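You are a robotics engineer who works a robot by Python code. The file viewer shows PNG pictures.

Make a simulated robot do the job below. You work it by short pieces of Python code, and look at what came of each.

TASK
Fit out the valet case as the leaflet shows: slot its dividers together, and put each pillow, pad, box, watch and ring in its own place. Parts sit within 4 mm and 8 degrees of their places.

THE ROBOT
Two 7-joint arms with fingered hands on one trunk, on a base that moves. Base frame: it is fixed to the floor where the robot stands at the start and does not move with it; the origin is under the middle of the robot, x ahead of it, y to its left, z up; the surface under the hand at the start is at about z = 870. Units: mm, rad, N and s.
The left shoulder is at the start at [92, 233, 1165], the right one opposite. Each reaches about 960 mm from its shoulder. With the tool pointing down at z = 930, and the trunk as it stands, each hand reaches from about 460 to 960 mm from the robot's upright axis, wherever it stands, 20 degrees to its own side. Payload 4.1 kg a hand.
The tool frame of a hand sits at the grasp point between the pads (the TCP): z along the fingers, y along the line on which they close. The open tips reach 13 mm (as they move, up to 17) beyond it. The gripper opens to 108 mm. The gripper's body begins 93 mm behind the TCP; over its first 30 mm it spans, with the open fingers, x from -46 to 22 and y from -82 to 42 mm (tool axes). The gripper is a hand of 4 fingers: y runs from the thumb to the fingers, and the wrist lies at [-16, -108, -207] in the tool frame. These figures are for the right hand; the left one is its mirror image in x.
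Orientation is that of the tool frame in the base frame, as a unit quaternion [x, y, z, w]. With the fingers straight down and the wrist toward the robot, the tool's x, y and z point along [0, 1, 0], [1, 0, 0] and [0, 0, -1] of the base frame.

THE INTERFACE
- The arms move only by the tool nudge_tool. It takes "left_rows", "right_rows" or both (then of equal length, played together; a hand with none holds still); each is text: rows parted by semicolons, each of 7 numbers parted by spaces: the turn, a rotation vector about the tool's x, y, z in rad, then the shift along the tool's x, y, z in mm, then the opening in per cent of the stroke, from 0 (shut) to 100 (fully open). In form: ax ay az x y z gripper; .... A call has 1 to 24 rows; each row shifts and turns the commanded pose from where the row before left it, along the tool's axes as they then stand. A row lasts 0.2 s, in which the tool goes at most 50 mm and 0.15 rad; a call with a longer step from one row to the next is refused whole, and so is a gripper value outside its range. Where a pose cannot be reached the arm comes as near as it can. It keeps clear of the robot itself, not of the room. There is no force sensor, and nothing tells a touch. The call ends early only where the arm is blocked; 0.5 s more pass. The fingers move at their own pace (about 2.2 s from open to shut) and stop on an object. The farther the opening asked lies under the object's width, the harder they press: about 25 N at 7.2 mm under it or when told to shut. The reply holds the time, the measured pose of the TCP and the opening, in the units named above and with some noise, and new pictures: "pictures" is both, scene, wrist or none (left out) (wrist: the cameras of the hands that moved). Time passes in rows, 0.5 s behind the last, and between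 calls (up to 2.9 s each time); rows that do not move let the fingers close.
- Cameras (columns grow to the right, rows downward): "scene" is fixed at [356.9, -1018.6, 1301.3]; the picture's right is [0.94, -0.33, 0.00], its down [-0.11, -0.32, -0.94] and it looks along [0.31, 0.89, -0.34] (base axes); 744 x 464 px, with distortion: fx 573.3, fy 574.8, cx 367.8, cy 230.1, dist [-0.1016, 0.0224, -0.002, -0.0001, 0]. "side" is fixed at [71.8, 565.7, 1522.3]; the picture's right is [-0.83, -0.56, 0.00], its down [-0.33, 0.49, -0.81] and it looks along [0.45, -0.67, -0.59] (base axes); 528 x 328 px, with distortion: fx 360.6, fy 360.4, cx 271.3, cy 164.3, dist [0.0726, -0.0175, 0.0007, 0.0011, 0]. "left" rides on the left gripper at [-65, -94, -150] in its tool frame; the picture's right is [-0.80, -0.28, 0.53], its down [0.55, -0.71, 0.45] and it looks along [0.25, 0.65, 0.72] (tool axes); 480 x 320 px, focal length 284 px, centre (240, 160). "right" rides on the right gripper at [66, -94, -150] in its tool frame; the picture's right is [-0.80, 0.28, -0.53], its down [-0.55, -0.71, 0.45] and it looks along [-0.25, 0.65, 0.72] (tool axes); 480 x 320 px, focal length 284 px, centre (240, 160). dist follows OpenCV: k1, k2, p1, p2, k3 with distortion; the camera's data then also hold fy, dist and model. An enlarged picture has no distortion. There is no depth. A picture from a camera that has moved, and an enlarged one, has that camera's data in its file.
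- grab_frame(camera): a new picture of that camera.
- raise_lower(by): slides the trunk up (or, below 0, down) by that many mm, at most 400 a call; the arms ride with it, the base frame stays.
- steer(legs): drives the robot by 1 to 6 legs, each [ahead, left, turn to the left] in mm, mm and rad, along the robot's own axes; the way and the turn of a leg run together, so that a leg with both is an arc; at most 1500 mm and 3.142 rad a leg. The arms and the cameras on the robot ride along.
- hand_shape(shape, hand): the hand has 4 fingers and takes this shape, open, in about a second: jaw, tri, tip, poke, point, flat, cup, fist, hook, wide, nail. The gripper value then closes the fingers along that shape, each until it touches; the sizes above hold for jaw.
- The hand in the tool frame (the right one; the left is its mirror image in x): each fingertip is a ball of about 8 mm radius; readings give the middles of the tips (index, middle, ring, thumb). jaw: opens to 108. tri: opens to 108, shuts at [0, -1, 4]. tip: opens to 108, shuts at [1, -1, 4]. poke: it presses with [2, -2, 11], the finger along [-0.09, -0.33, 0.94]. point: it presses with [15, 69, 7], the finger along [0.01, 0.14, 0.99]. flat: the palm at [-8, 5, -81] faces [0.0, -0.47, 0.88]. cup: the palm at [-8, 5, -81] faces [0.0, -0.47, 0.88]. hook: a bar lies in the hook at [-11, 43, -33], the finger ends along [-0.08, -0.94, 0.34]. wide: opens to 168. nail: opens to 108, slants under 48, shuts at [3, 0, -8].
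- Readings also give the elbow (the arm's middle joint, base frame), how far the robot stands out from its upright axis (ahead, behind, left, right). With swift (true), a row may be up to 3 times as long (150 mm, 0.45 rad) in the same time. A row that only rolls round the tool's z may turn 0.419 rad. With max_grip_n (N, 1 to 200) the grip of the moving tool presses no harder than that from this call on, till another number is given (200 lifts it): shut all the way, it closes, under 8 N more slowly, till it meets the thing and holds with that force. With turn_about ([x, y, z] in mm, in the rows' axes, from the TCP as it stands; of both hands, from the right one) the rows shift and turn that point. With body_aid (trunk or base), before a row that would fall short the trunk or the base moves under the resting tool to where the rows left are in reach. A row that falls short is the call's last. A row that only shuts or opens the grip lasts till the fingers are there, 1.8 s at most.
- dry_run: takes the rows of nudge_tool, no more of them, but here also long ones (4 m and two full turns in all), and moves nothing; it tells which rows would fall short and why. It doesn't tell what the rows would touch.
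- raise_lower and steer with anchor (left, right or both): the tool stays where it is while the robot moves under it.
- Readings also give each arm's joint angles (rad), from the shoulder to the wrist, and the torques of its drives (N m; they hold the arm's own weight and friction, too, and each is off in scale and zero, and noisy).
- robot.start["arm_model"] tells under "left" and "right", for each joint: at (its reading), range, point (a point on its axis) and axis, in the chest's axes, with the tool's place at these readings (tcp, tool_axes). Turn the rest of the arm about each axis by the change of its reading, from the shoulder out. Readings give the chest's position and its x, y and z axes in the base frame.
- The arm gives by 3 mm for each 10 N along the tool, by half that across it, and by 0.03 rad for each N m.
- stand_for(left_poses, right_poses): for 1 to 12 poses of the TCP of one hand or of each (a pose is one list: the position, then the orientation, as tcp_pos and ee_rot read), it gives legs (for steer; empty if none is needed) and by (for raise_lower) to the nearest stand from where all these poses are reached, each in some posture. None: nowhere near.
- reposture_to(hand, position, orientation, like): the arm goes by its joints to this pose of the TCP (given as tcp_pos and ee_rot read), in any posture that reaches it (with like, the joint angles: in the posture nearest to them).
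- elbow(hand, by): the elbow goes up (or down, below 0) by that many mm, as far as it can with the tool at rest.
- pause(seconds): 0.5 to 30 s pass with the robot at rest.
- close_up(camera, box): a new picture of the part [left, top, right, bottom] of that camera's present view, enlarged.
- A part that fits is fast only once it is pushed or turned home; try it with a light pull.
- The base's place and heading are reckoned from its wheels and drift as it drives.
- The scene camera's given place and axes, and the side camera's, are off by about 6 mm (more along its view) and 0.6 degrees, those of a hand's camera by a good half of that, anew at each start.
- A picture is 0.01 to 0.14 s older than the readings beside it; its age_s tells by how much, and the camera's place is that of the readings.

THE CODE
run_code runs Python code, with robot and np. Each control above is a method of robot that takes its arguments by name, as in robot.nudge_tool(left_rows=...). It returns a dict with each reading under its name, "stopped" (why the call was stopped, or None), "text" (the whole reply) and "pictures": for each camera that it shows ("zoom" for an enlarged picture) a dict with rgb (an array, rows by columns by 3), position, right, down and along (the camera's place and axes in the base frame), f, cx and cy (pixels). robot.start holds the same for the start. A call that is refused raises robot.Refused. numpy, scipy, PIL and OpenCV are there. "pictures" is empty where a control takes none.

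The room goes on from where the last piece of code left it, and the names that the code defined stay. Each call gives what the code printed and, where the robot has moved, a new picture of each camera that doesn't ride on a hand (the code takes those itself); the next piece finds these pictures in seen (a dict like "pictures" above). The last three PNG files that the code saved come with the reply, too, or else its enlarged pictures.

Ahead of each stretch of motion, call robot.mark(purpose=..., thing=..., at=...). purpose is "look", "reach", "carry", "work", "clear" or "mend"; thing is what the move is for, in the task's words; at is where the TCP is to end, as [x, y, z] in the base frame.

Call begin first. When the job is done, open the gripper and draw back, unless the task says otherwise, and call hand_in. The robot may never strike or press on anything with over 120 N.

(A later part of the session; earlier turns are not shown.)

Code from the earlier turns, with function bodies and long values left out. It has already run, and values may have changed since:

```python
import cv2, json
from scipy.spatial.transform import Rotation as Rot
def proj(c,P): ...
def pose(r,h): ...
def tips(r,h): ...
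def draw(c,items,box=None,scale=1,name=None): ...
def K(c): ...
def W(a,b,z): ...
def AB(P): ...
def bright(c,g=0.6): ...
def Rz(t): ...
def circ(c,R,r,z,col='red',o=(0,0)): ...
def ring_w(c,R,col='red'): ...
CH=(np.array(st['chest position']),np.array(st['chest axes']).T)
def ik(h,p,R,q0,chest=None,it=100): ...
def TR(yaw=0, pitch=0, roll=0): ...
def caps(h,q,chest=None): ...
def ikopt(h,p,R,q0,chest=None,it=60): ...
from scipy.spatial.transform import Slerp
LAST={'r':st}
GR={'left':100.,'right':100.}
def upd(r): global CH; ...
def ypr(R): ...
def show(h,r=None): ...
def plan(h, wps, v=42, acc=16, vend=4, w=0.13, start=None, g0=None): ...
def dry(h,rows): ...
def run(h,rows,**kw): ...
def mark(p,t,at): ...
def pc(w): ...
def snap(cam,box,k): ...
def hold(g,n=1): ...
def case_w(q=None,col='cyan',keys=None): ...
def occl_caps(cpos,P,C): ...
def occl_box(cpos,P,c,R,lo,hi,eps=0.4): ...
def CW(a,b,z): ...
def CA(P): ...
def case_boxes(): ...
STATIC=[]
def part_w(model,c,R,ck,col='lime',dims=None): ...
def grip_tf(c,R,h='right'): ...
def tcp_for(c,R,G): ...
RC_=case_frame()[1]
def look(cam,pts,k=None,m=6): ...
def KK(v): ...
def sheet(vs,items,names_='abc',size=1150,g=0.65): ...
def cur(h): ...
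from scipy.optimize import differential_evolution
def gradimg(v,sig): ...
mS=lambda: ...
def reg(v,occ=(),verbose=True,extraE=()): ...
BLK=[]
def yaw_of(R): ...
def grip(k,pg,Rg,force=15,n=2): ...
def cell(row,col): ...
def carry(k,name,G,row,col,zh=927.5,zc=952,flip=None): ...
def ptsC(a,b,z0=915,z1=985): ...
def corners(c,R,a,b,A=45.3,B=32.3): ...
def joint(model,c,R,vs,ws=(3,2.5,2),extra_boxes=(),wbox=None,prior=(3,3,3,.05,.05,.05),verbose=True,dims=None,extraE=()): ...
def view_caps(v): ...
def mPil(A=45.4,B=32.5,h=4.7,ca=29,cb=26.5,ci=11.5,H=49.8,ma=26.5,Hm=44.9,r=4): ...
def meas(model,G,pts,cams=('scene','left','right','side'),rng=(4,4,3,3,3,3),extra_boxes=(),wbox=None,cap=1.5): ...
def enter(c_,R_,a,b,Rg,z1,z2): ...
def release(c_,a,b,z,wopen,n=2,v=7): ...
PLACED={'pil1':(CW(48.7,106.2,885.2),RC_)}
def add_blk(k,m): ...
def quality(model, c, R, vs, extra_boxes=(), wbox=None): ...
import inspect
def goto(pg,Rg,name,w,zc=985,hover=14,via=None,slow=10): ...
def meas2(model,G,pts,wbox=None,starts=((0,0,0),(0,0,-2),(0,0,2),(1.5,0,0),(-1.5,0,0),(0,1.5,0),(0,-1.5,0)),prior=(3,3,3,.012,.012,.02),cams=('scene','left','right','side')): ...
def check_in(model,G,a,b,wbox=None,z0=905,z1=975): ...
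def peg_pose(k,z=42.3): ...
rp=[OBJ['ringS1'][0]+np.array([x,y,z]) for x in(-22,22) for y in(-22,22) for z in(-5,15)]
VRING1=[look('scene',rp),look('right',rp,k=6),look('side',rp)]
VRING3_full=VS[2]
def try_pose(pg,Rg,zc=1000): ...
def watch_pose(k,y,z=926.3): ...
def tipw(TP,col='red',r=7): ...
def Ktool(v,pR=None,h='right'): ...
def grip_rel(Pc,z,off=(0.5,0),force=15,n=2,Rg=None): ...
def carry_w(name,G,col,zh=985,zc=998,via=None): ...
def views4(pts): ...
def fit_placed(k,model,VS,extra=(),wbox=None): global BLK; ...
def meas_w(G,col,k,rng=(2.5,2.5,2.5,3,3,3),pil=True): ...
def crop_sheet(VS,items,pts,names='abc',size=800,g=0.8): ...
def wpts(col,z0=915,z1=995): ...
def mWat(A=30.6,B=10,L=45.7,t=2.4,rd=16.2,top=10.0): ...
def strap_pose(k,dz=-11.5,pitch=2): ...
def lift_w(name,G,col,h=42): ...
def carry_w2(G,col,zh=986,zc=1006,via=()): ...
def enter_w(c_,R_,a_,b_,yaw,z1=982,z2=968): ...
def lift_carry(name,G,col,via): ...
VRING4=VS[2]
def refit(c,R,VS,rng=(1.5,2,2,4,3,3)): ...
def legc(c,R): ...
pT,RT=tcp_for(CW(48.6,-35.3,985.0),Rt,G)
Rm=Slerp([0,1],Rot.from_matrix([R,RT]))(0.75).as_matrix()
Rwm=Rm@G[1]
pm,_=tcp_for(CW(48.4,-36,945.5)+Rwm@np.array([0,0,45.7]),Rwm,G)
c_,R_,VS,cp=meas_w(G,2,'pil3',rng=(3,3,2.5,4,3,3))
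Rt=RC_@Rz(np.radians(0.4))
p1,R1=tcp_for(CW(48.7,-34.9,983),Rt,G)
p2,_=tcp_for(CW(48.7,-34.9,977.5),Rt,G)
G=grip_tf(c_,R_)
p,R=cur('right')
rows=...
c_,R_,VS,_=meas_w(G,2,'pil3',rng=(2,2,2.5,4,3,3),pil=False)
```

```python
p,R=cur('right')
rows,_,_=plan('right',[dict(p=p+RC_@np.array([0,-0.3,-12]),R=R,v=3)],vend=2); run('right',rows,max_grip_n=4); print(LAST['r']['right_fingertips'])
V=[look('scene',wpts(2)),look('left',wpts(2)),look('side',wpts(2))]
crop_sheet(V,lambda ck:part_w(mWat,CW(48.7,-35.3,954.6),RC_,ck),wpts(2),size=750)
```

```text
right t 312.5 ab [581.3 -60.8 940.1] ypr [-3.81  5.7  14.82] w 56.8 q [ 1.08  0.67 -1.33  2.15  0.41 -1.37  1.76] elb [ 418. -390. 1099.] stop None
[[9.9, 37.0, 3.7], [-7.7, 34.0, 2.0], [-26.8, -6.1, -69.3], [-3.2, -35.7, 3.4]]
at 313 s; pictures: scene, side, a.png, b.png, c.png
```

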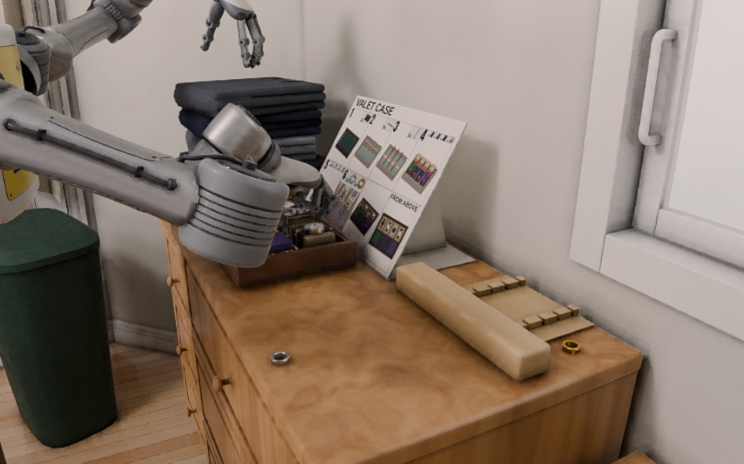

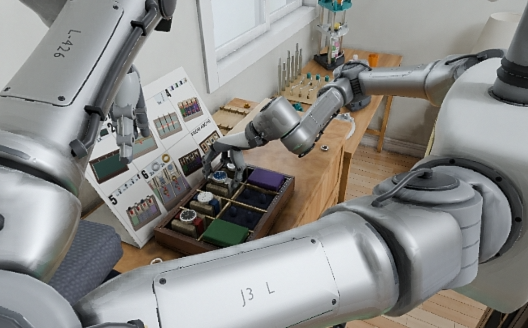

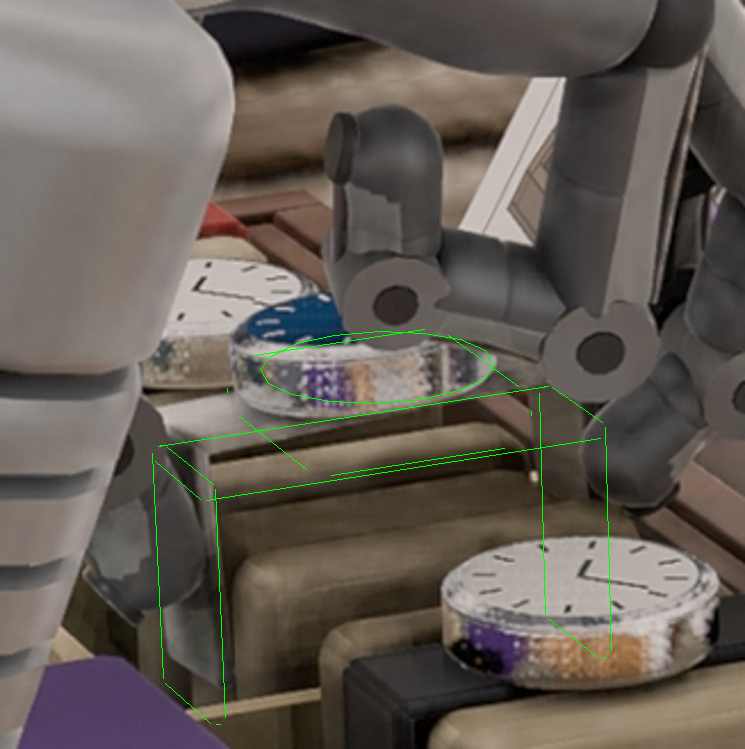

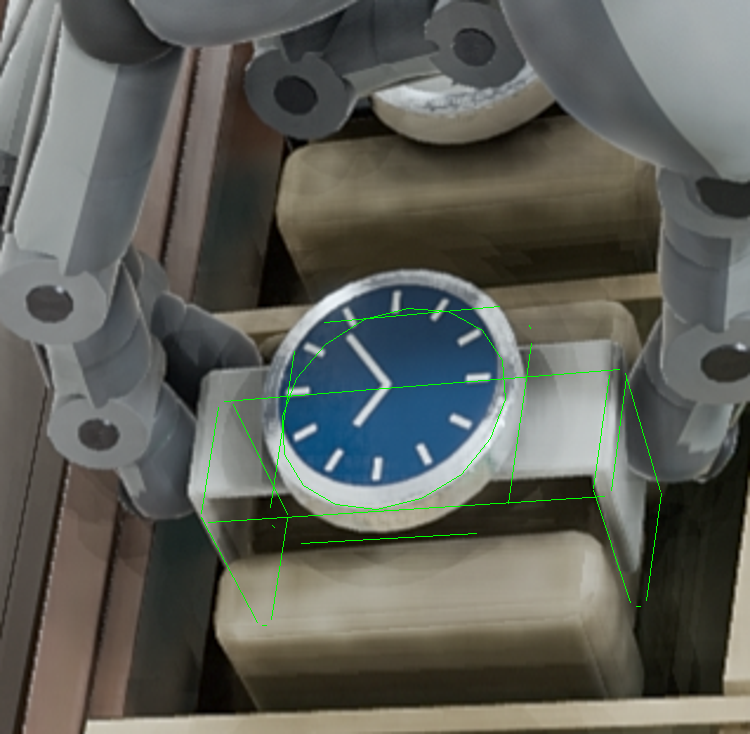

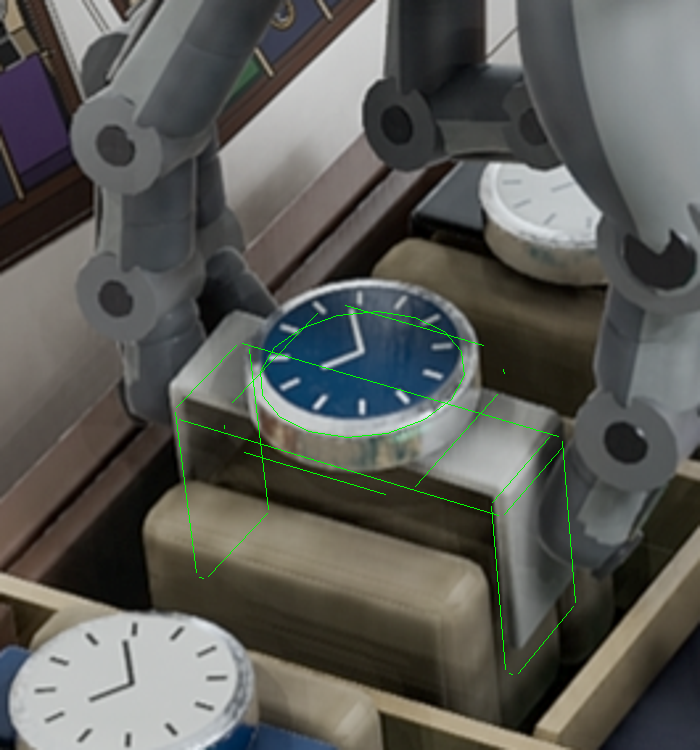

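```python
p,R=cur('right'); mark('clear','white-strap watch',p+[0,0,40])
row=np.r_[0,0,0,R.T@np.array([0,0,3.0]),pc(65)]
run('right',np.vstack([row,row,hold(pc(65),1)]),max_grip_n=12); print(LAST['r']['right_fingertips'])
c_,R_,VS,_=meas_w([CW(48.7,-35.3,946.2),RC_],2,'pil3',rng=(2,2,2,3,3,3),pil=False)
crop_sheet([VS[0],VS[1],VS[3]],lambda ck:part_w(mWat,c_,R_,ck),wpts(2,915,970),size=750)
```

```text
right t 313.6 ab [581.5 -58.9 936.7] ypr [-3.95  4.3  14.64] w 63.0 q [ 1.09  0.67 -1.33  2.15  0.44 -1.37  1.75] elb [ 421. -392. 1099.] stop None
[[10.3, 39.4, 3.8], [-7.3, 38.2, 3.2], [-26.8, -6.1, -69.3], [-4.8, -40.3, 2.2]]
pred [ 48.7 -35.3 946.2] [0. 0. 0.]
coarse [-0.14  0.64  0.08  0.91  0.94  1.  ] score 0.82 (start 0.73)
joint [ 48.8  -34.91 946.04] [0.52 1.17 0.21] {'scene': (8, 0.47), 'left': (20, 0.64), 'right': (26, 0.74), 'side': (21, 1.08)} {'left': (277, [0.0, -0.1, -0.5]), 'right': (137, [0.4, -0.7, 0.3])} {}
(1.618191854672964, {'scene': 0.45, 'left': 1.82, 'right': 2.12, 'side': 1.36})
at 314 s; pictures: scene, side, a.png, b.png, c.png
```

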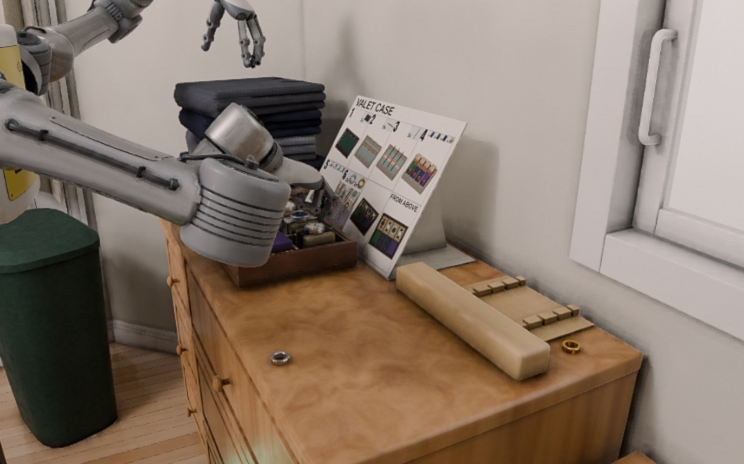

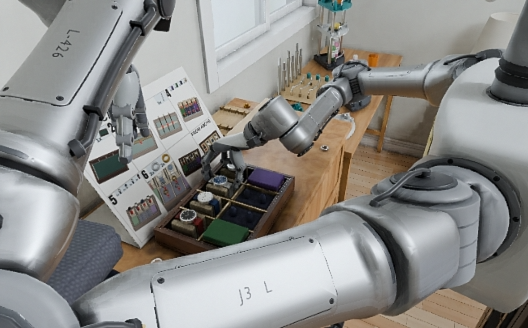

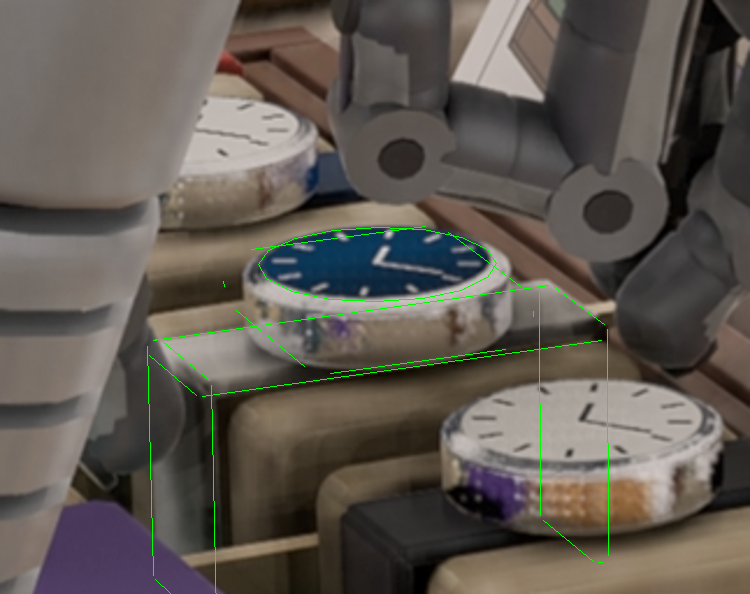

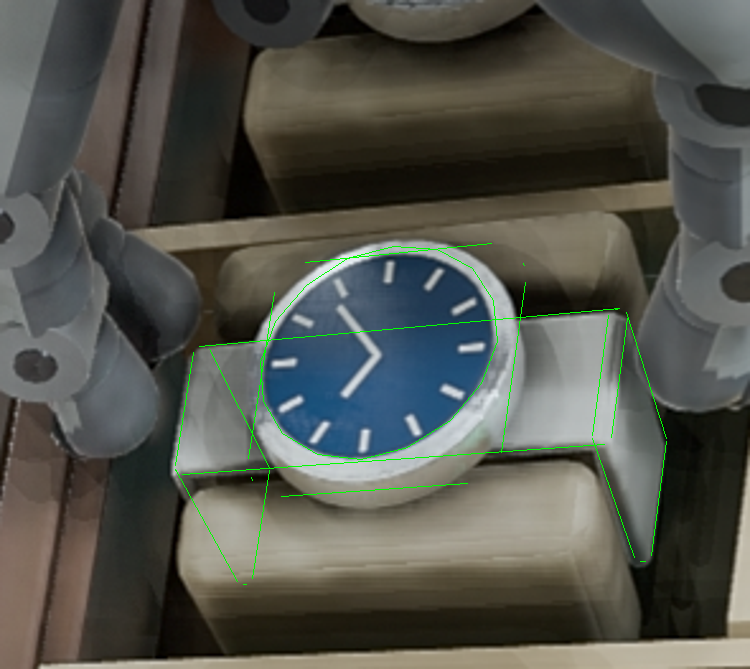

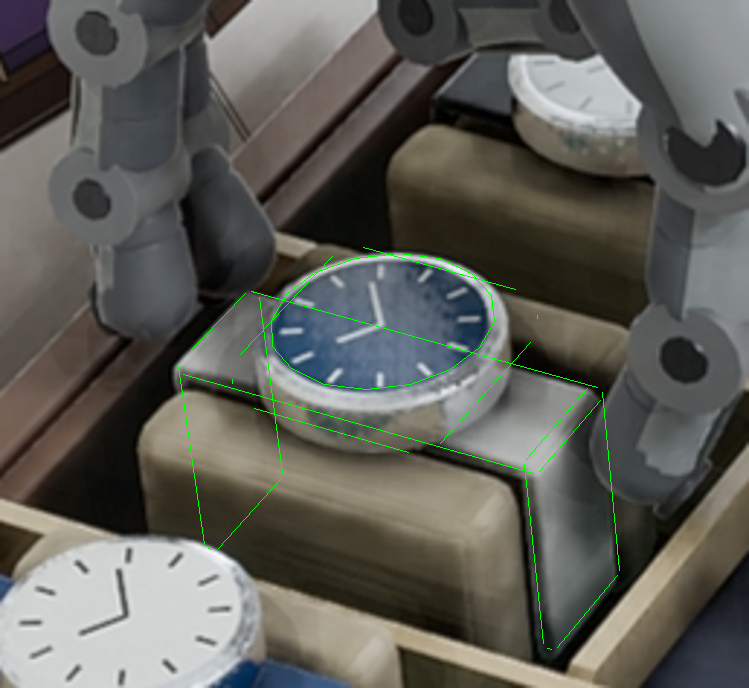

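```python
PLACED['wW']=(c_.copy(),R_.copy()); add_blk('wW',mWat)
print([(np.round(b[2],1).tolist(),np.round(b[3],1).tolist()) for b in case_boxes()][:6])
pl,Rl=pose(LAST['r'],'left'); print(AB(pl).round(0),[AB(t).round(0) for t in tips(LAST['r'],'left')],AB(np.array(LAST['r']['left_elbow'])).round(0))
vl=look('left',[W(a,b,z) for a in(430,640) for b in(140,260) for z in(872,890)],k=6); print(vl['rgb'].shape)
vlf=robot.grab_frame(camera='left')['pictures']['left']; vlf['cam']='left'; print(AB(K(vlf)['position']))
I3=np.eye(3)
items=lambda ck:ring_w(W(601,185,872),I3,'lime')+ring_w(W(460,184,872),I3,'lime')+ring_w(W(413.7,-409.7,872),I3,'lime')
draw(bright(K(vlf),0.8),items(K(vlf)),name='a.png',scale=2)
v=VRING1[1]; draw(bright(K(v),1),items(K(v)),name='b.png',scale=1.5); print(v['rgb'].shape)
v=VRING4; draw(bright(KK(v),1),items(KK(v)),box=[180,290,420,530],name='c.png',scale=3)
```

```text
[([-111, -156, 872], [111.0, -140.0, 920.8]), ([-111, 140, 872], [111.0, 156.0, 920.8]), ([-111, -156, 872], [-95.0, 156.0, 920.8]), ([95, -156, 872], [111.0, 156.0, 920.8])]
[ 529.  222. 1230.] [array([ 559.,  172., 1211.]), array([ 575.,  183., 1211.]), array([ 589.,  194., 1214.]), array([ 497.,  272., 1244.])] [ 330.  530. 1321.]
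(647, 897, 3)
[ 446.06783816  217.47535296 1397.1559959 ]
(549, 607, 3)
at 314 s; pictures: a.png, b.png, c.png
```

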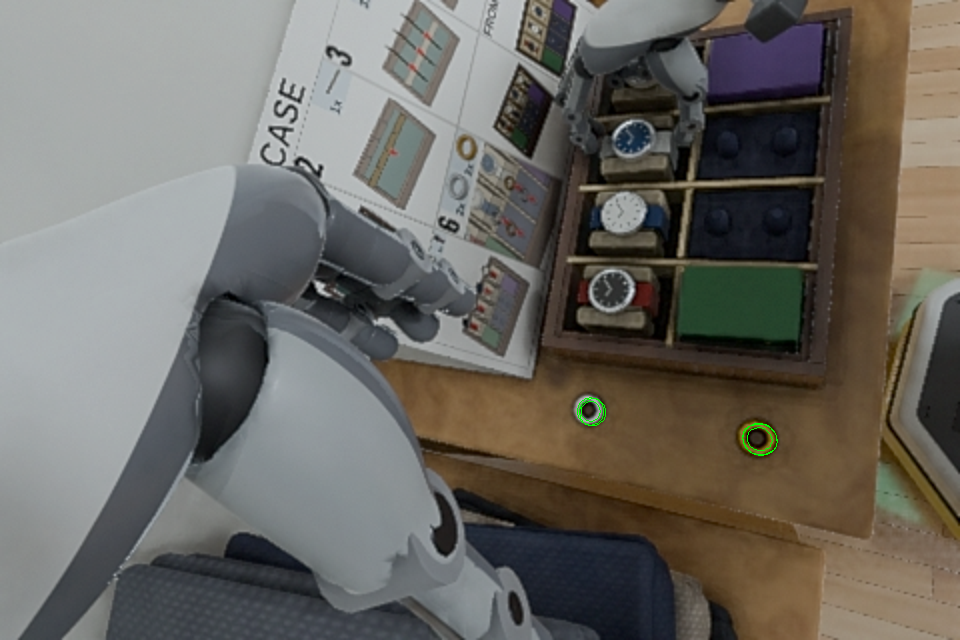

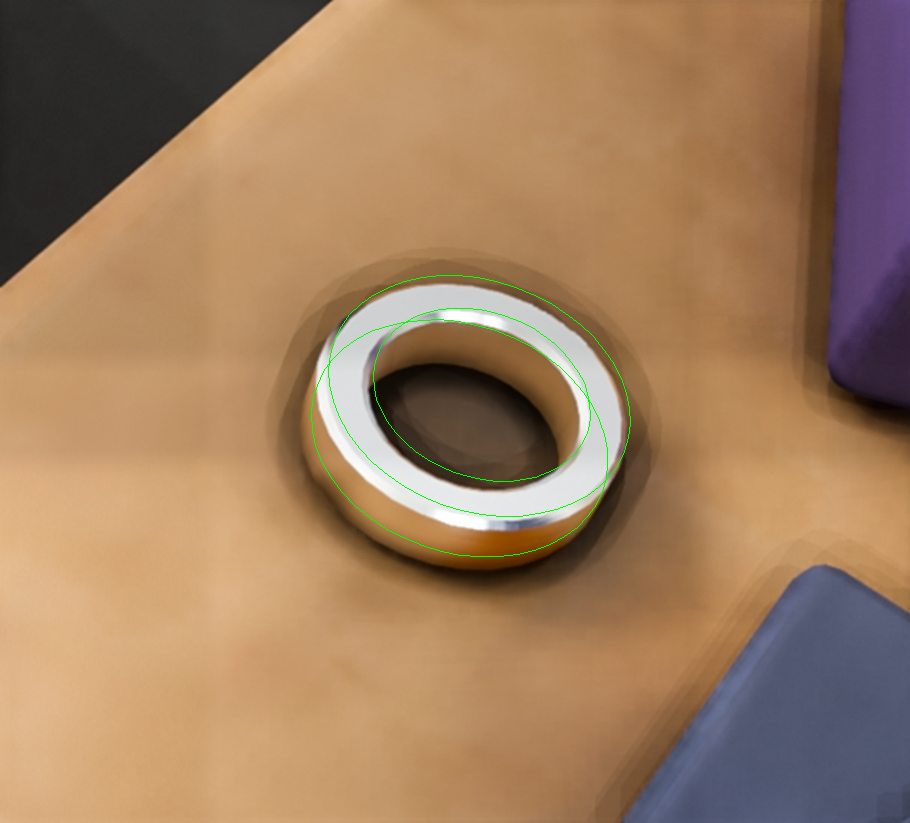

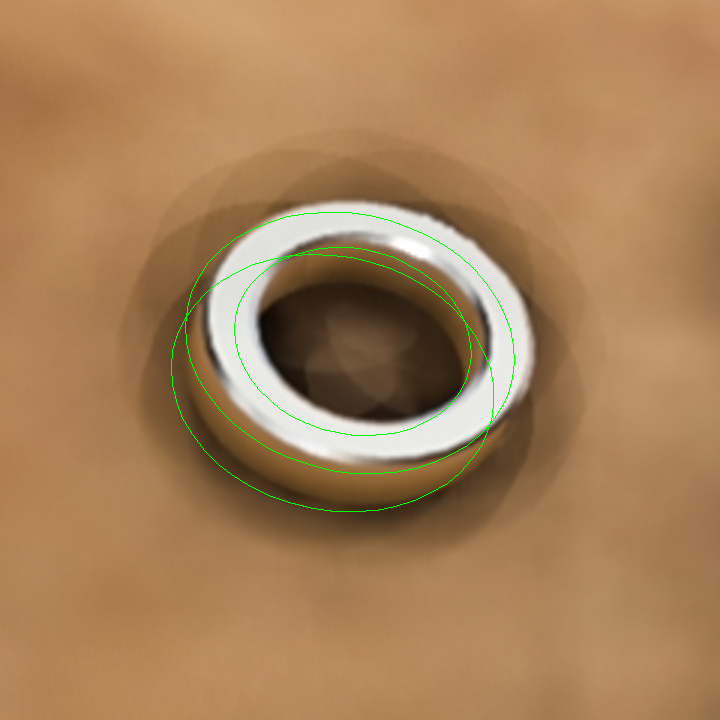

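```python
RD_={'Ro':12.6,'Ri':8.6,'h':7.8}
def ring_curves(o,Ro,Ri,h,ch=0.45,n=48):
    # local points and tangents of the ring's edges seen from local camera place o
    th=(np.arange(n)+.5)*2*np.pi/n; u=np.stack([np.cos(th),np.sin(th),0*th],1); t=np.stack([-np.sin(th),np.cos(th),0*th],1); near=(u[:,:2]@o[:2])>Ro; z=np.array([0,0,1.])
    P=[(u*(Ro-ch*.6)+z*(h-ch*.6))[~near],(u*(Ro-ch)+z*(h-ch*.4))[near],(u*(Ri+ch*.6)+z*(h-ch*.6)),(u*(Ro-ch*.6)+z*ch*.6)[near]]
    return np.vstack(P),np.vstack([t[~near],t[near],t,t[near]])
def ring_fit(c,R,vs,rng=(3,3,1,0,0),dims=None,sig=1.5,cap=1.5,boxes=(),verbose=True,caps_=True):
    S=[]
    for v in vs:
        ck=KK(v); cp=ck['position']; o=R.T@(cp-c); P,T=ring_curves(o,**RD_); C=view_caps(v) if caps_ else []
        B=[(*b,-0.5) for b in list(case_boxes())+STATIC+BLK+list(boxes)]
        ok=np.array([not(occl_caps(cp,c+R@q,[(a,b,r*0.8) for a,b,r in C]) or any(occl_box(cp,c+R@q,*bb) for bb in B)) for q in P])
        if ok.sum()<5: continue
        d=proj(ck,c+(P+T)@R.T)-proj(ck,c+P@R.T); D=np.stack([-d[:,1],d[:,0]],1)/np.linalg.norm(d,axis=1,keepdims=True)
        S.append((ck,gradimg(v,sig),o,ok,D[ok],P[ok]))
    def score(X):
        X=np.atleast_2d(X.T); Rs=R@Rot.from_rotvec(np.radians(np.c_[X[:,3:5],np.zeros(len(X))])).as_matrix(); cs=c+X[:,:3]+(R[:,2]-Rs[:,:,2])*RD_['h']/2; tot=0; n=0
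        for ck,g,o,ok,D,P in S:
            if dims:
                r=np.linalg.norm(P[:,:2],axis=1); outer=r>10.5; top=P[:,2]>3; u=np.c_[P[:,:2]/r[:,None],0*r]
                Pk=P[None]+u[None]*np.where(outer[None],X[:,5:6],X[:,6:7])[...,None]+(top[None]*X[:,7:8])[...,None]*np.array([0,0,1.])
            else: Pk=np.broadcast_to(P,(len(X),)+P.shape)
            uv=proj(ck,cs[:,None]+np.einsum('kij,knj->kni',Rs,Pk)); x=uv[...,0].astype(np.float32); y=uv[...,1].astype(np.float32)
            gx=cv2.remap(np.ascontiguousarray(g[...,:3]),x,y,cv2.INTER_LINEAR); gy=cv2.remap(np.ascontiguousarray(g[...,3:]),x,y,cv2.INTER_LINEAR)
            tot=tot+np.tanh(np.linalg.norm(gx*D[:,0:1]+gy*D[:,1:2],axis=-1)/cap).sum(1); n+=len(P)
        return -tot/n
    bd=[(-a-1e-6,a+1e-6) for a in list(rng)+list(dims or [])]
    x=min((differential_evolution(score,bd,vectorized=True,updating='deferred',popsize=25,maxiter=80,seed=s,polish=False,tol=1e-4) for s in range(2)),key=lambda s:s.fun)
    R1=R@Rot.from_rotvec(np.radians([*x.x[3:5],0])).as_matrix(); c1=c+x.x[:3]+(R[:,2]-R1[:,2])*RD_['h']/2
    if verbose: print('ring ab',AB(c1).round(2),'case',CA(c1).round(2),'normal',(RC_.T@R1[:,2]).round(3),'x',x.x.round(2),'score %.2f'%-x.fun,[len(s[5]) for s in S])
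    return c1,R1
def ring_o(c,R,col='lime'): return circ(c,R,RD_['Ro']-.3,0.3,col)+circ(c,R,RD_['Ro']-.3,RD_['h']-.3,col)+circ(c,R,RD_['Ri']+.3,RD_['h']-.3,col)
for v in VRING1: ring_fit(W(413.7,-409.7,872.1),I3,[v],rng=(3,3,0,0,0),dims=(1,1,1.5),cap=3)
ring_fit(W(601.5,183,872.1),I3,[VRING4],rng=(3,3,0,0,0),dims=(1,1,1.5),cap=3)
vl=look('left',[CW(a,b,z) for a in(-112,112) for b in(-60,230) for z in(872,930)],k=5); reg(vl,[],verbose=True)
RING={}
RING['S2']=ring_fit(W(601.5,183,872.1),I3,[VRING4,vl],rng=(3,3,0,0,0),cap=3)
ring_fit(W(601.5,183,872.1),I3,[vl],rng=(3,3,0,0,0),cap=3)
RING['G2']=ring_fit(W(461,183,872.1),I3,[vl],rng=(4,4,0,0,0),cap=3)
ring_fit(W(461,183,872.1),I3,[VRING3_full],rng=(4,4,0,0,0),cap=3)
RING['S1']=ring_fit(W(413.7,-409.7,872.1),I3,[VRING1[0],VRING1[2]],rng=(3,3,0,0,0),cap=3)
gp=[W(783+x,-566+y,872+z) for x in(-22,22) for y in(-22,22) for z in(-5,15)]; vg=[look('scene',gp),look('side',gp)]
RING['G1']=ring_fit(W(783,-566,872.1),I3,vg,rng=(4,4,0,0,0),cap=3)
it=lambda ck:sum([ring_o(*RING[k]) for k in RING],[])
crop_sheet([vl],it,[W(a,b,872) for a in(440,625) for b in(160,205)],names='a',size=1200,g=0.9)
crop_sheet([vg[0]],it,gp,names='b',size=600,g=0.9); crop_sheet([VRING1[0]],it,rp,names='c',size=600,g=0.9)
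```

```text
ring ab [ 413.31 -411.55  872.1 ] case [-124.37 -390.36  872.1 ] normal [-0. -0.  1.] x [-0.12 -1.89  0.    0.   -0.    0.63 -0.51  0.73] score 0.43 [120]
ring ab [ 413.74 -410.89  872.1 ] case [-123.94 -389.7   872.1 ] normal [0. 0. 1.] x [ 0.21 -1.17 -0.   -0.    0.    0.55 -0.14 -1.15] score 0.65 [119]
ring ab [ 412.36 -406.64  872.1 ] case [-125.26 -385.44  872.1 ] normal [-0. -0.  1.] x [-1.77  2.83 -0.    0.   -0.    0.62 -0.38  1.5 ] score 0.68 [120]
ring ab [602.54 184.44 872.1 ] case [ 71.93 203.34 872.1 ] normal [ 0. -0.  1.] x [ 0.83  1.57 -0.    0.    0.    0.19  0.03 -0.25] score 0.66 [118]
reg left n 180 med 0.46 [ 0.22 -0.53 -0.24] [-0.07  0.03 -0.04]
ring ab [602.5  184.34 872.1 ] case [ 71.89 203.24 872.1 ] normal [-0.  0.  1.] x [ 0.8   1.47  0.   -0.   -0.  ] score 0.69 [118, 119]
ring ab [602.62 184.17 872.1 ] case [ 72.   203.07 872.1 ] normal [0. 0. 1.] x [ 0.94  1.32  0.   -0.    0.  ] score 0.74 [119]
ring ab [460.96 183.83 872.1 ] case [-69.64 204.41 872.1 ] normal [ 0. -0.  1.] x [-0.16  0.82  0.    0.    0.  ] score 0.73 [115]
ring ab [460.43 182.77 872.1 ] case [-70.2  203.36 872.1 ] normal [-0. -0.  1.] x [-0.54 -0.31  0.    0.   -0.  ] score 0.55 [78]
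ring ab [ 413.37 -409.37  872.1 ] case [-124.28 -388.18  872.1 ] normal [-0. -0.  1.] x [-0.37  0.28 -0.    0.   -0.  ] score 0.45 [120, 120]
ring ab [ 781.94 -568.02  872.1 ] case [ 242.37 -551.2   872.1 ] normal [-0. -0.  1.] x [-0.76 -2.15 -0.    0.   -0.  ] score 0.49 [119, 120]
at 314 s; pictures: a.png, b.png, c.png
```

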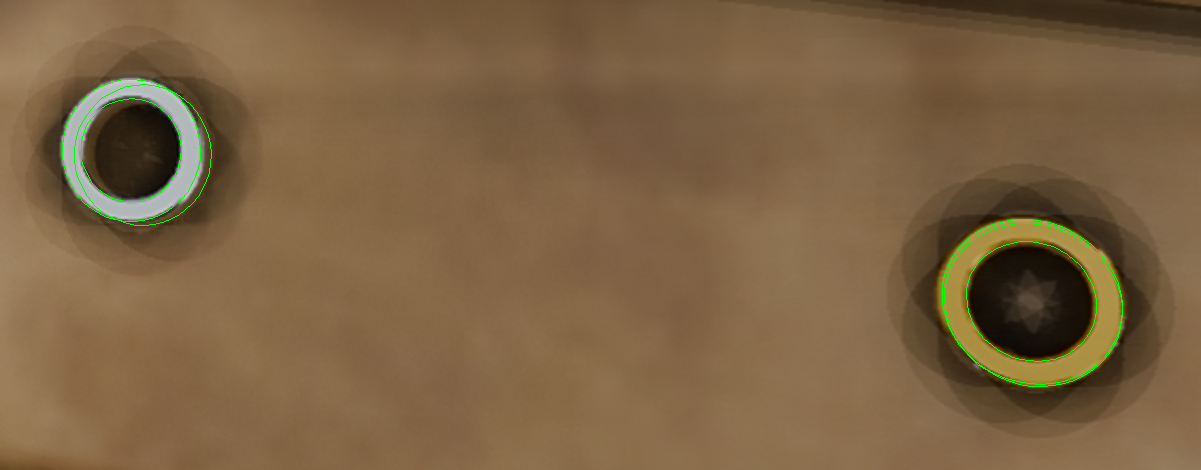

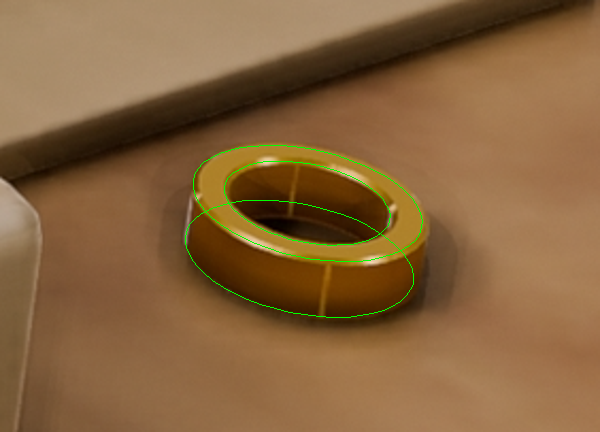

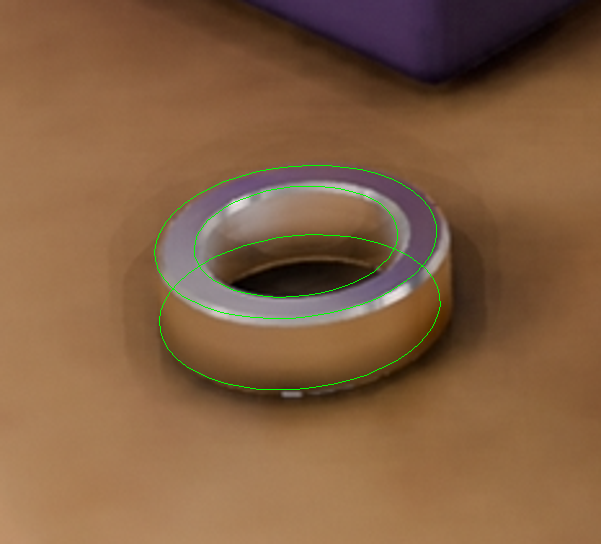

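```python
RD_.update(Ro=13.0,Ri=8.7,h=8.0)
q0=np.array(LAST['r']['right_joint angles']); LT=list(tips(LAST['r'],'left'))
def segd(P,a,b): t=np.clip((P-a)@(b-a)/((b-a)@(b-a)+1e-9),0,1); return np.linalg.norm(P-a-(b-a)*t)
def clear_left(q): return min(segd(P,a,b)-r-9 for P in LT for a,b,r in caps('right',q,CH))
for nm,P,y in [('S2',W(602.5,184.3,880),25),('S2h',W(602.5,184.3,950),25),('S2h',W(602.5,184.3,965),25),('G2',W(461,183.5,880),30),('G2h',W(461,183.5,960),30),('G2',W(461,183.5,880),15),
               ('p1f',CW(-26.5,35.5,925),60),('p1f',CW(-26.5,35.5,925),30),('p1n',CW(-70.5,35.5,925),60),('p1n',CW(-70.5,35.5,925),30),('p2n',CW(-70.5,-35.5,925),60),('p2n',CW(-70.5,-35.5,925),90),('S1',W(413.5,-409.5,880),90),('G1',W(782,-568,880),0),('G1',W(782,-568,880),-10)]:
    q,e1,e2,m=ikopt('right',P,TR(y,0),q0,it=25); print(nm,y,q.round(2),round(e1,1),m.min().round(2),m.argmin(),'left',round(clear_left(q)),'cam',AB(P+TR(y)@np.array([66,-94,-150])).round(0))
```

```text
S2 25 [ 1.38  0.08 -1.53  1.5   0.69 -1.13  1.35] 0.0 0.48 1 left 78 cam [ 489.  204. 1030.]
S2h 25 [ 1.52  0.13 -1.48  1.58  0.82 -1.17  1.37] 0.0 0.53 1 left 23 cam [ 489.  204. 1100.]
S2h 25 [ 1.55  0.14 -1.47  1.59  0.85 -1.17  1.37] 0.0 0.54 1 left 14 cam [ 489.  204. 1115.]
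G2 30 [ 1.35  0.11 -1.61  1.91  0.56 -1.34  1.58] 0.0 0.51 1 left 165 cam [ 347.  194. 1030.]
G2h 30 [ 1.58  0.17 -1.56  2.01  0.75 -1.33  1.66] 0.0 0.51 3 left 117 cam [ 347.  194. 1110.]
G2 15 [ 1.46  0.05 -1.67  1.89  0.64 -1.46  1.9 ] 0.0 0.45 1 left 170 cam [ 353.  223. 1030.]
p1f 60 [ 1.33  0.66 -1.51  2.14  0.86 -0.86  0.79] 0.0 0.37 3 left 201 cam [ 402.  -33. 1075.]
p1f 30 [ 1.27  0.57 -1.49  2.2   0.6  -1.27  1.37] 0.0 0.31 3 left 199 cam [ 392.   26. 1075.]
p1n 60 [ 1.34  0.68 -1.57  2.27  0.74 -0.9   0.93] 0.0 0.25 3 left 215 cam [ 358.  -33. 1075.]
p1n 30 [ 1.25  0.56 -1.52  2.32  0.54 -1.37  1.45] 0.0 0.2 3 left 216 cam [ 348.   25. 1075.]
p2n 60 [ 1.39  0.88 -1.69  2.33  0.73 -0.74  0.89] 0.0 0.18 3 left 265 cam [ 359. -104. 1075.]
p2n 90 [ 1.47  0.86 -1.63  2.22  1.46 -0.59 -0.09] 0.0 0.3 3 left 260 cam [ 397. -150. 1075.]
S1 90 [ 0.98  1.51 -1.29  2.02  2.16 -0.92 -1.31] 0.0 0.49 3 left 577 cam [ 348. -504. 1030.]
G1 0 [ 1.16  0.79 -1.14  0.68  1.52 -0.75 -0.07] 0.0 0.65 3 left 558 cam [ 688. -502. 1030.]
G1 -10 [ 1.15  0.83 -1.23  0.81  1.32 -0.72  0.33] 0.0 0.78 3 left 564 cam [ 701. -487. 1030.]
at 314 s; pictures: none, as the robot has not moved
```

```python
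p,R=cur('right')
rows,PPp,RRp=plan('right',[dict(p=p+[0,0,14],r=0,v=7),dict(p=p+[0,0,48],r=18,v=20),dict(p=W(530,110,982),R=TR(25,0))],v=36,w=0.13); d=dry('right',rows)['text']; print(len(rows),d[:22])
if d.startswith('every'):
    mark('reach','silver ring',RING['S2'][0]+[0,0,8]); run('right',rows)
    r=upd(robot.hand_shape(shape='nail',hand='right')); GR['right']=100; show('right'); print(r['right_fingertips'])
p,R=cur('right'); hp=[p+R@np.array([x,y,z]) for x in(-45,25) for y in(-75,75) for z in(-60,20)]
V=[look('scene',hp),look('side',hp),look('left',wpts(0,915,960)+wpts(3,915,960))]
sheet(V,lambda ck:[],size=800,g=0.7)
```

```text
11 every row is in reach

right t 316.3 ab [528.4 110.  983.3] ypr [24.98 -0.21  0.15] w 64.0 q [ 1.42  0.32 -1.38  2.02  0.75 -1.42  1.45] elb [ 471. -227. 1175.] stop None
right t 317.2 ab [528.3 109.8 983.3] ypr [24.98 -0.11  0.2 ] w 99.7 q [ 1.42  0.32 -1.38  2.02  0.75 -1.42  1.45] elb [ 472. -230. 1175.] stop None
[[-0.4, 61.1, 3.0], [-8.5, -3.4, -49.3], [-27.2, -8.7, -59.8], [-7.5, -61.0, 2.6]]
at 319 s; pictures: scene, side, a.png, b.png, c.png
```

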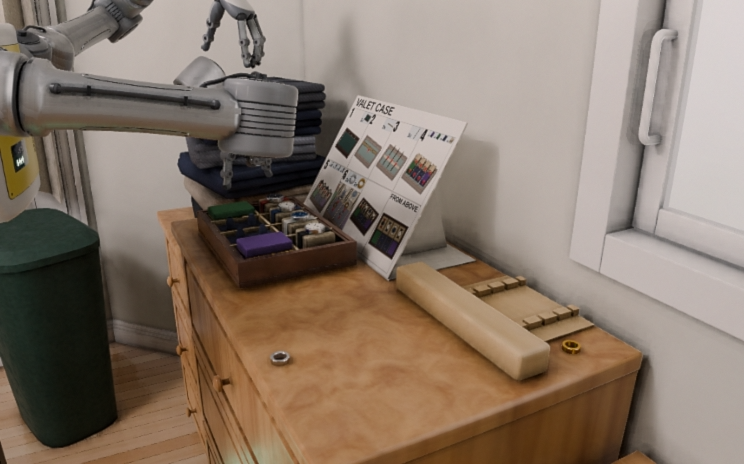

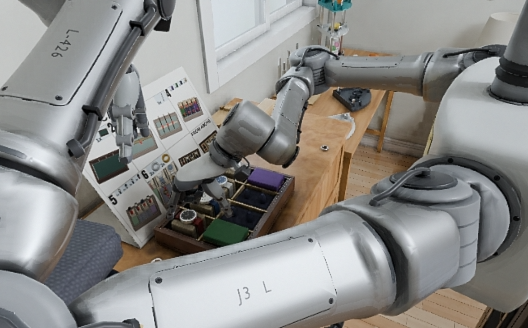

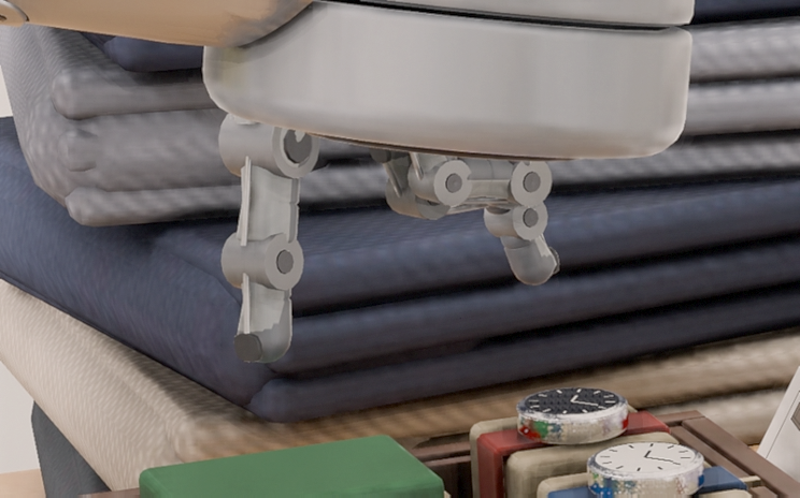

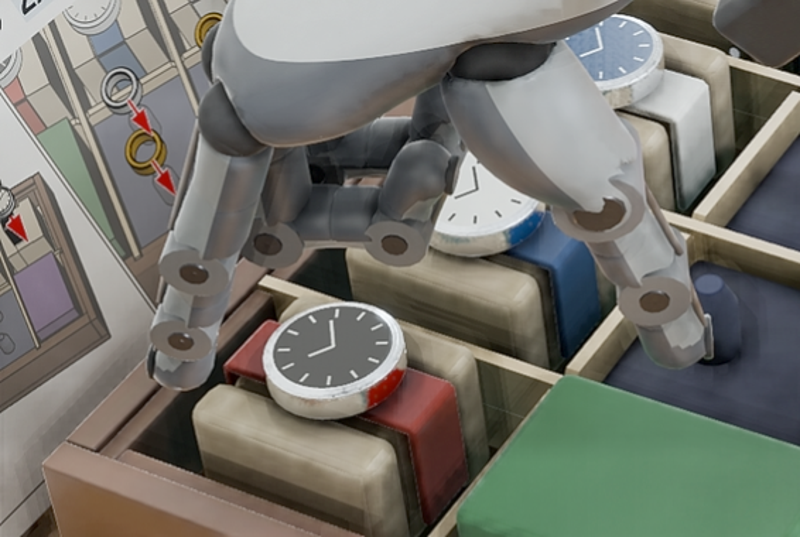

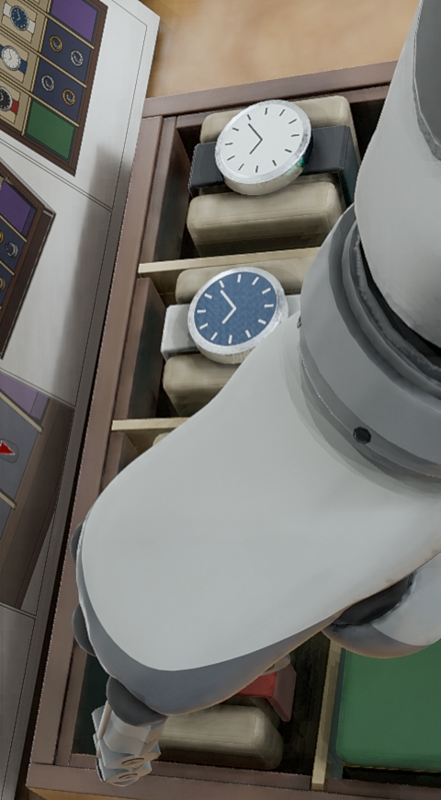

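```python
Rg=TR(25,0); cR=RING['S2'][0]; ph=np.r_[cR[:2],898]-Rg@np.array([1.0,0,0])
rows,PPp,RRp=plan('right',[dict(p=W(572,178,968),R=Rg,r=28,g=pc(36)),dict(p=ph+[0,0,22],r=12,v=22),dict(p=ph,v=12)],v=26,w=0.13); d=dry('right',rows)['text']; print(len(rows),d[:22])
q=np.array(LAST['r']['right_joint angles']); cl=[]
for P_,R__ in zip(PPp,RRp): q,_,_=ik('right',P_,R__,q); cl.append(round(clear_left(q)))
print(cl,np.array([AB(x) for x in PPp]).round(0).tolist())
if d.startswith('every') and min(cl)>15:
    run('right',rows); print(LAST['r']['right_fingertips'])
p,R=cur('right'); hp=[p+R@np.array([x,y,z]) for x in(-30,25) for y in(-50,50) for z in(-40,30)]
TP=p+np.array(LAST['r']['right_fingertips'])@R.T
def tip2(TP,col='red',r=7): return [('ball',TP[i],r,col) for i in(0,3)]
V=[look('side',hp),look('left',hp,k=6),Ktool(look('right',hp,k=5))]
sheet(V,lambda ck:ring_o(*RING['S2'])+tip2(TP),size=900,g=0.8)
```

```text
9 every row is in reach

[88, 80, 65, 50, 41, 37, 41, 47, 55, 62] [[528.0, 110.0, 984.0], [535.0, 120.0, 981.0], [547.0, 139.0, 977.0], [560.0, 159.0, 972.0], [574.0, 174.0, 962.0], [586.0, 180.0, 947.0], [596.0, 182.0, 930.0], [602.0, 183.0, 917.0], [603.0, 183.0, 906.0], [603.0, 183.0, 898.0]]
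right t 323.7 ab [603.5 183.  897.8] ypr [24.98  0.1   0.05] w 34.0 q [ 1.38  0.09 -1.48  1.53  0.69 -1.17  1.34] elb [ 452. -147. 1135.] stop None
[[0.7, 22.7, -7.9], [-10.6, -5.2, -52.0], [-27.7, -7.0, -61.3], [0.0, -24.6, -8.5]]
at 324 s; pictures: scene, side, a.png, b.png, c.png
```

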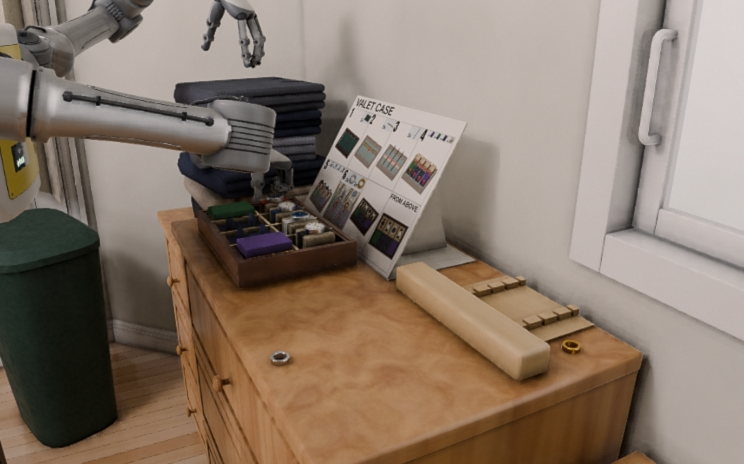

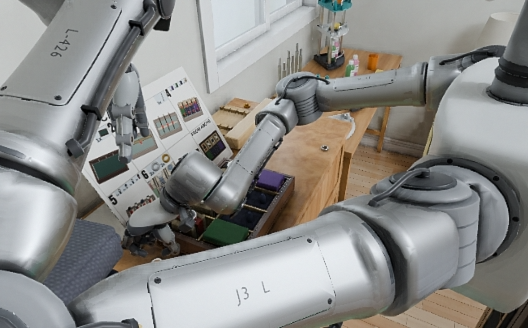

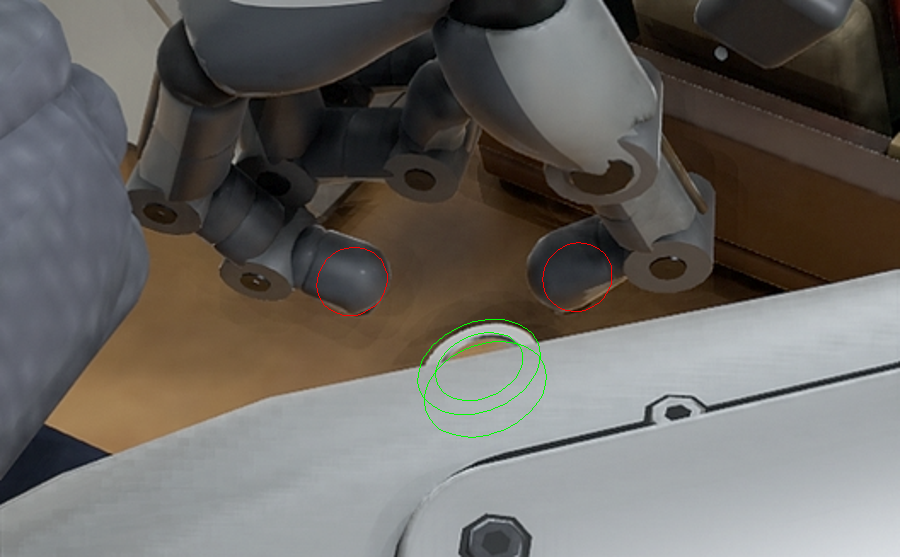

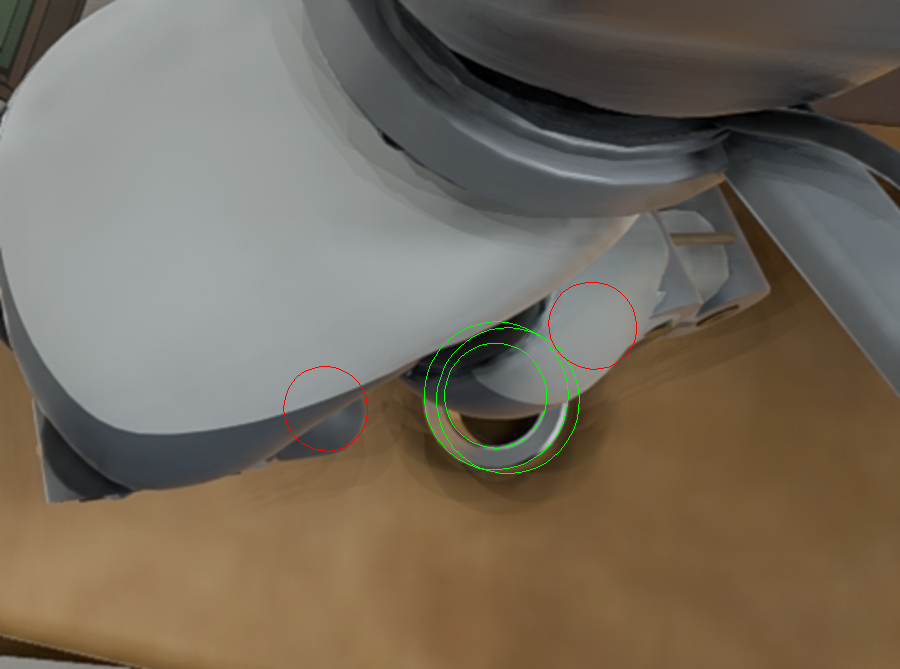

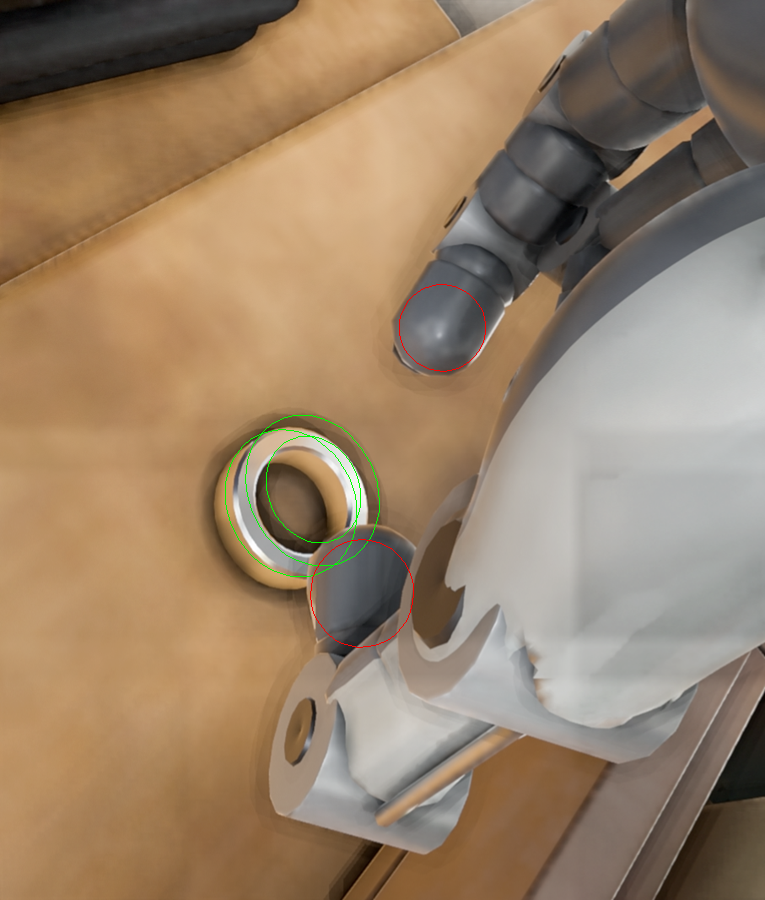

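```python
def true_tcp(vreg,pR=None):
    # hand pose that goes with a registered hand camera
    p,R=pR or cur('right'); k0=K(Ktool(vreg,(p,R))); k1=KK(vreg)
    A0=np.stack([k0[k] for k in('right','down','along')],1); A1=np.stack([k1[k] for k in('right','down','along')],1); Q=A1@np.linalg.inv(A0)
    return k1['position']+Q@(p-k0['position']),Rot.from_matrix(Q@R).as_matrix()
vw=Ktool(snap('right',[0,0,480,320],3)); reg(vw,[],verbose=True); pt,Rt_=true_tcp(vw); print('tcp read',AB(p).round(2),'true',AB(pt).round(2),ypr(Rt_).round(2))
cr,_=ring_fit(RING['S2'][0],I3,[V[2]],rng=(4,4,0,0,0),cap=3); print('rel tool',(R.T@(cr-p)).round(2))
cr2,_=ring_fit(RING['S2'][0],I3,[V[2]],rng=(4,4,5,0,0),cap=3); print('rel tool free z',(R.T@(cr2-p)).round(2))
cr3,_=ring_fit(RING['S2'][0],I3,[vw],rng=(4,4,0,0,0),cap=3); print('rel true',(Rt_.T@(cr3-pt)).round(2),(Rt_.T@(RING['S2'][0]-pt)).round(2))
draw(bright(KK(vw),0.8),ring_o(*RING['S2'])+case_w() if callable(case_w) and len(inspect.signature(case_w).parameters)==0 else ring_o(*RING['S2']),name='a.png',scale=0.8)
v=Ktool(look('right',[p+R@np.array([x,y,z]) for x in(-12,12) for y in(10,40) for z in(-18,5)],k=6)); draw(bright(K(v),0.6),tip2(TP),name='b.png',scale=1.5)
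v=look('side',[p+R@np.array([x,y,z]) for x in(-12,12) for y in(-45,45) for z in(-18,5)]); draw(bright(K(v),0.5),tip2(TP),name='c.png',scale=2.5)
```

```text
tcp read [602.52 182.74 898.33] true [602.52 182.74 898.33] [2.507e+01 6.000e-02 2.000e-02]
ring ab [599.06 183.74 872.1 ] case [ 68.44 202.68 872.1 ] normal [ 0. -0.  1.] x [-3.31 -1.09  0.    0.    0.  ] score 0.44 [95]
rel tool [ 2.36 -2.74 26.23]
ring ab [602.62 183.57 867.1 ] case [ 72.   202.47 867.1 ] normal [ 0. -0.  1.] x [ 0.23 -0.74 -5.    0.    0.  ] score 0.54 [95]
rel tool free z [ 0.7   0.4  31.23]
ring ab [599.02 183.76 872.1 ] case [ 68.4 202.7 872.1] normal [ 0. -0.  1.] x [-3.36 -1.08  0.    0.    0.  ] score 0.47 [95]
rel true [ 2.4  -2.78 26.23] [ 1.45  0.62 26.23]
at 324 s; pictures: a.png, b.png, c.png
```

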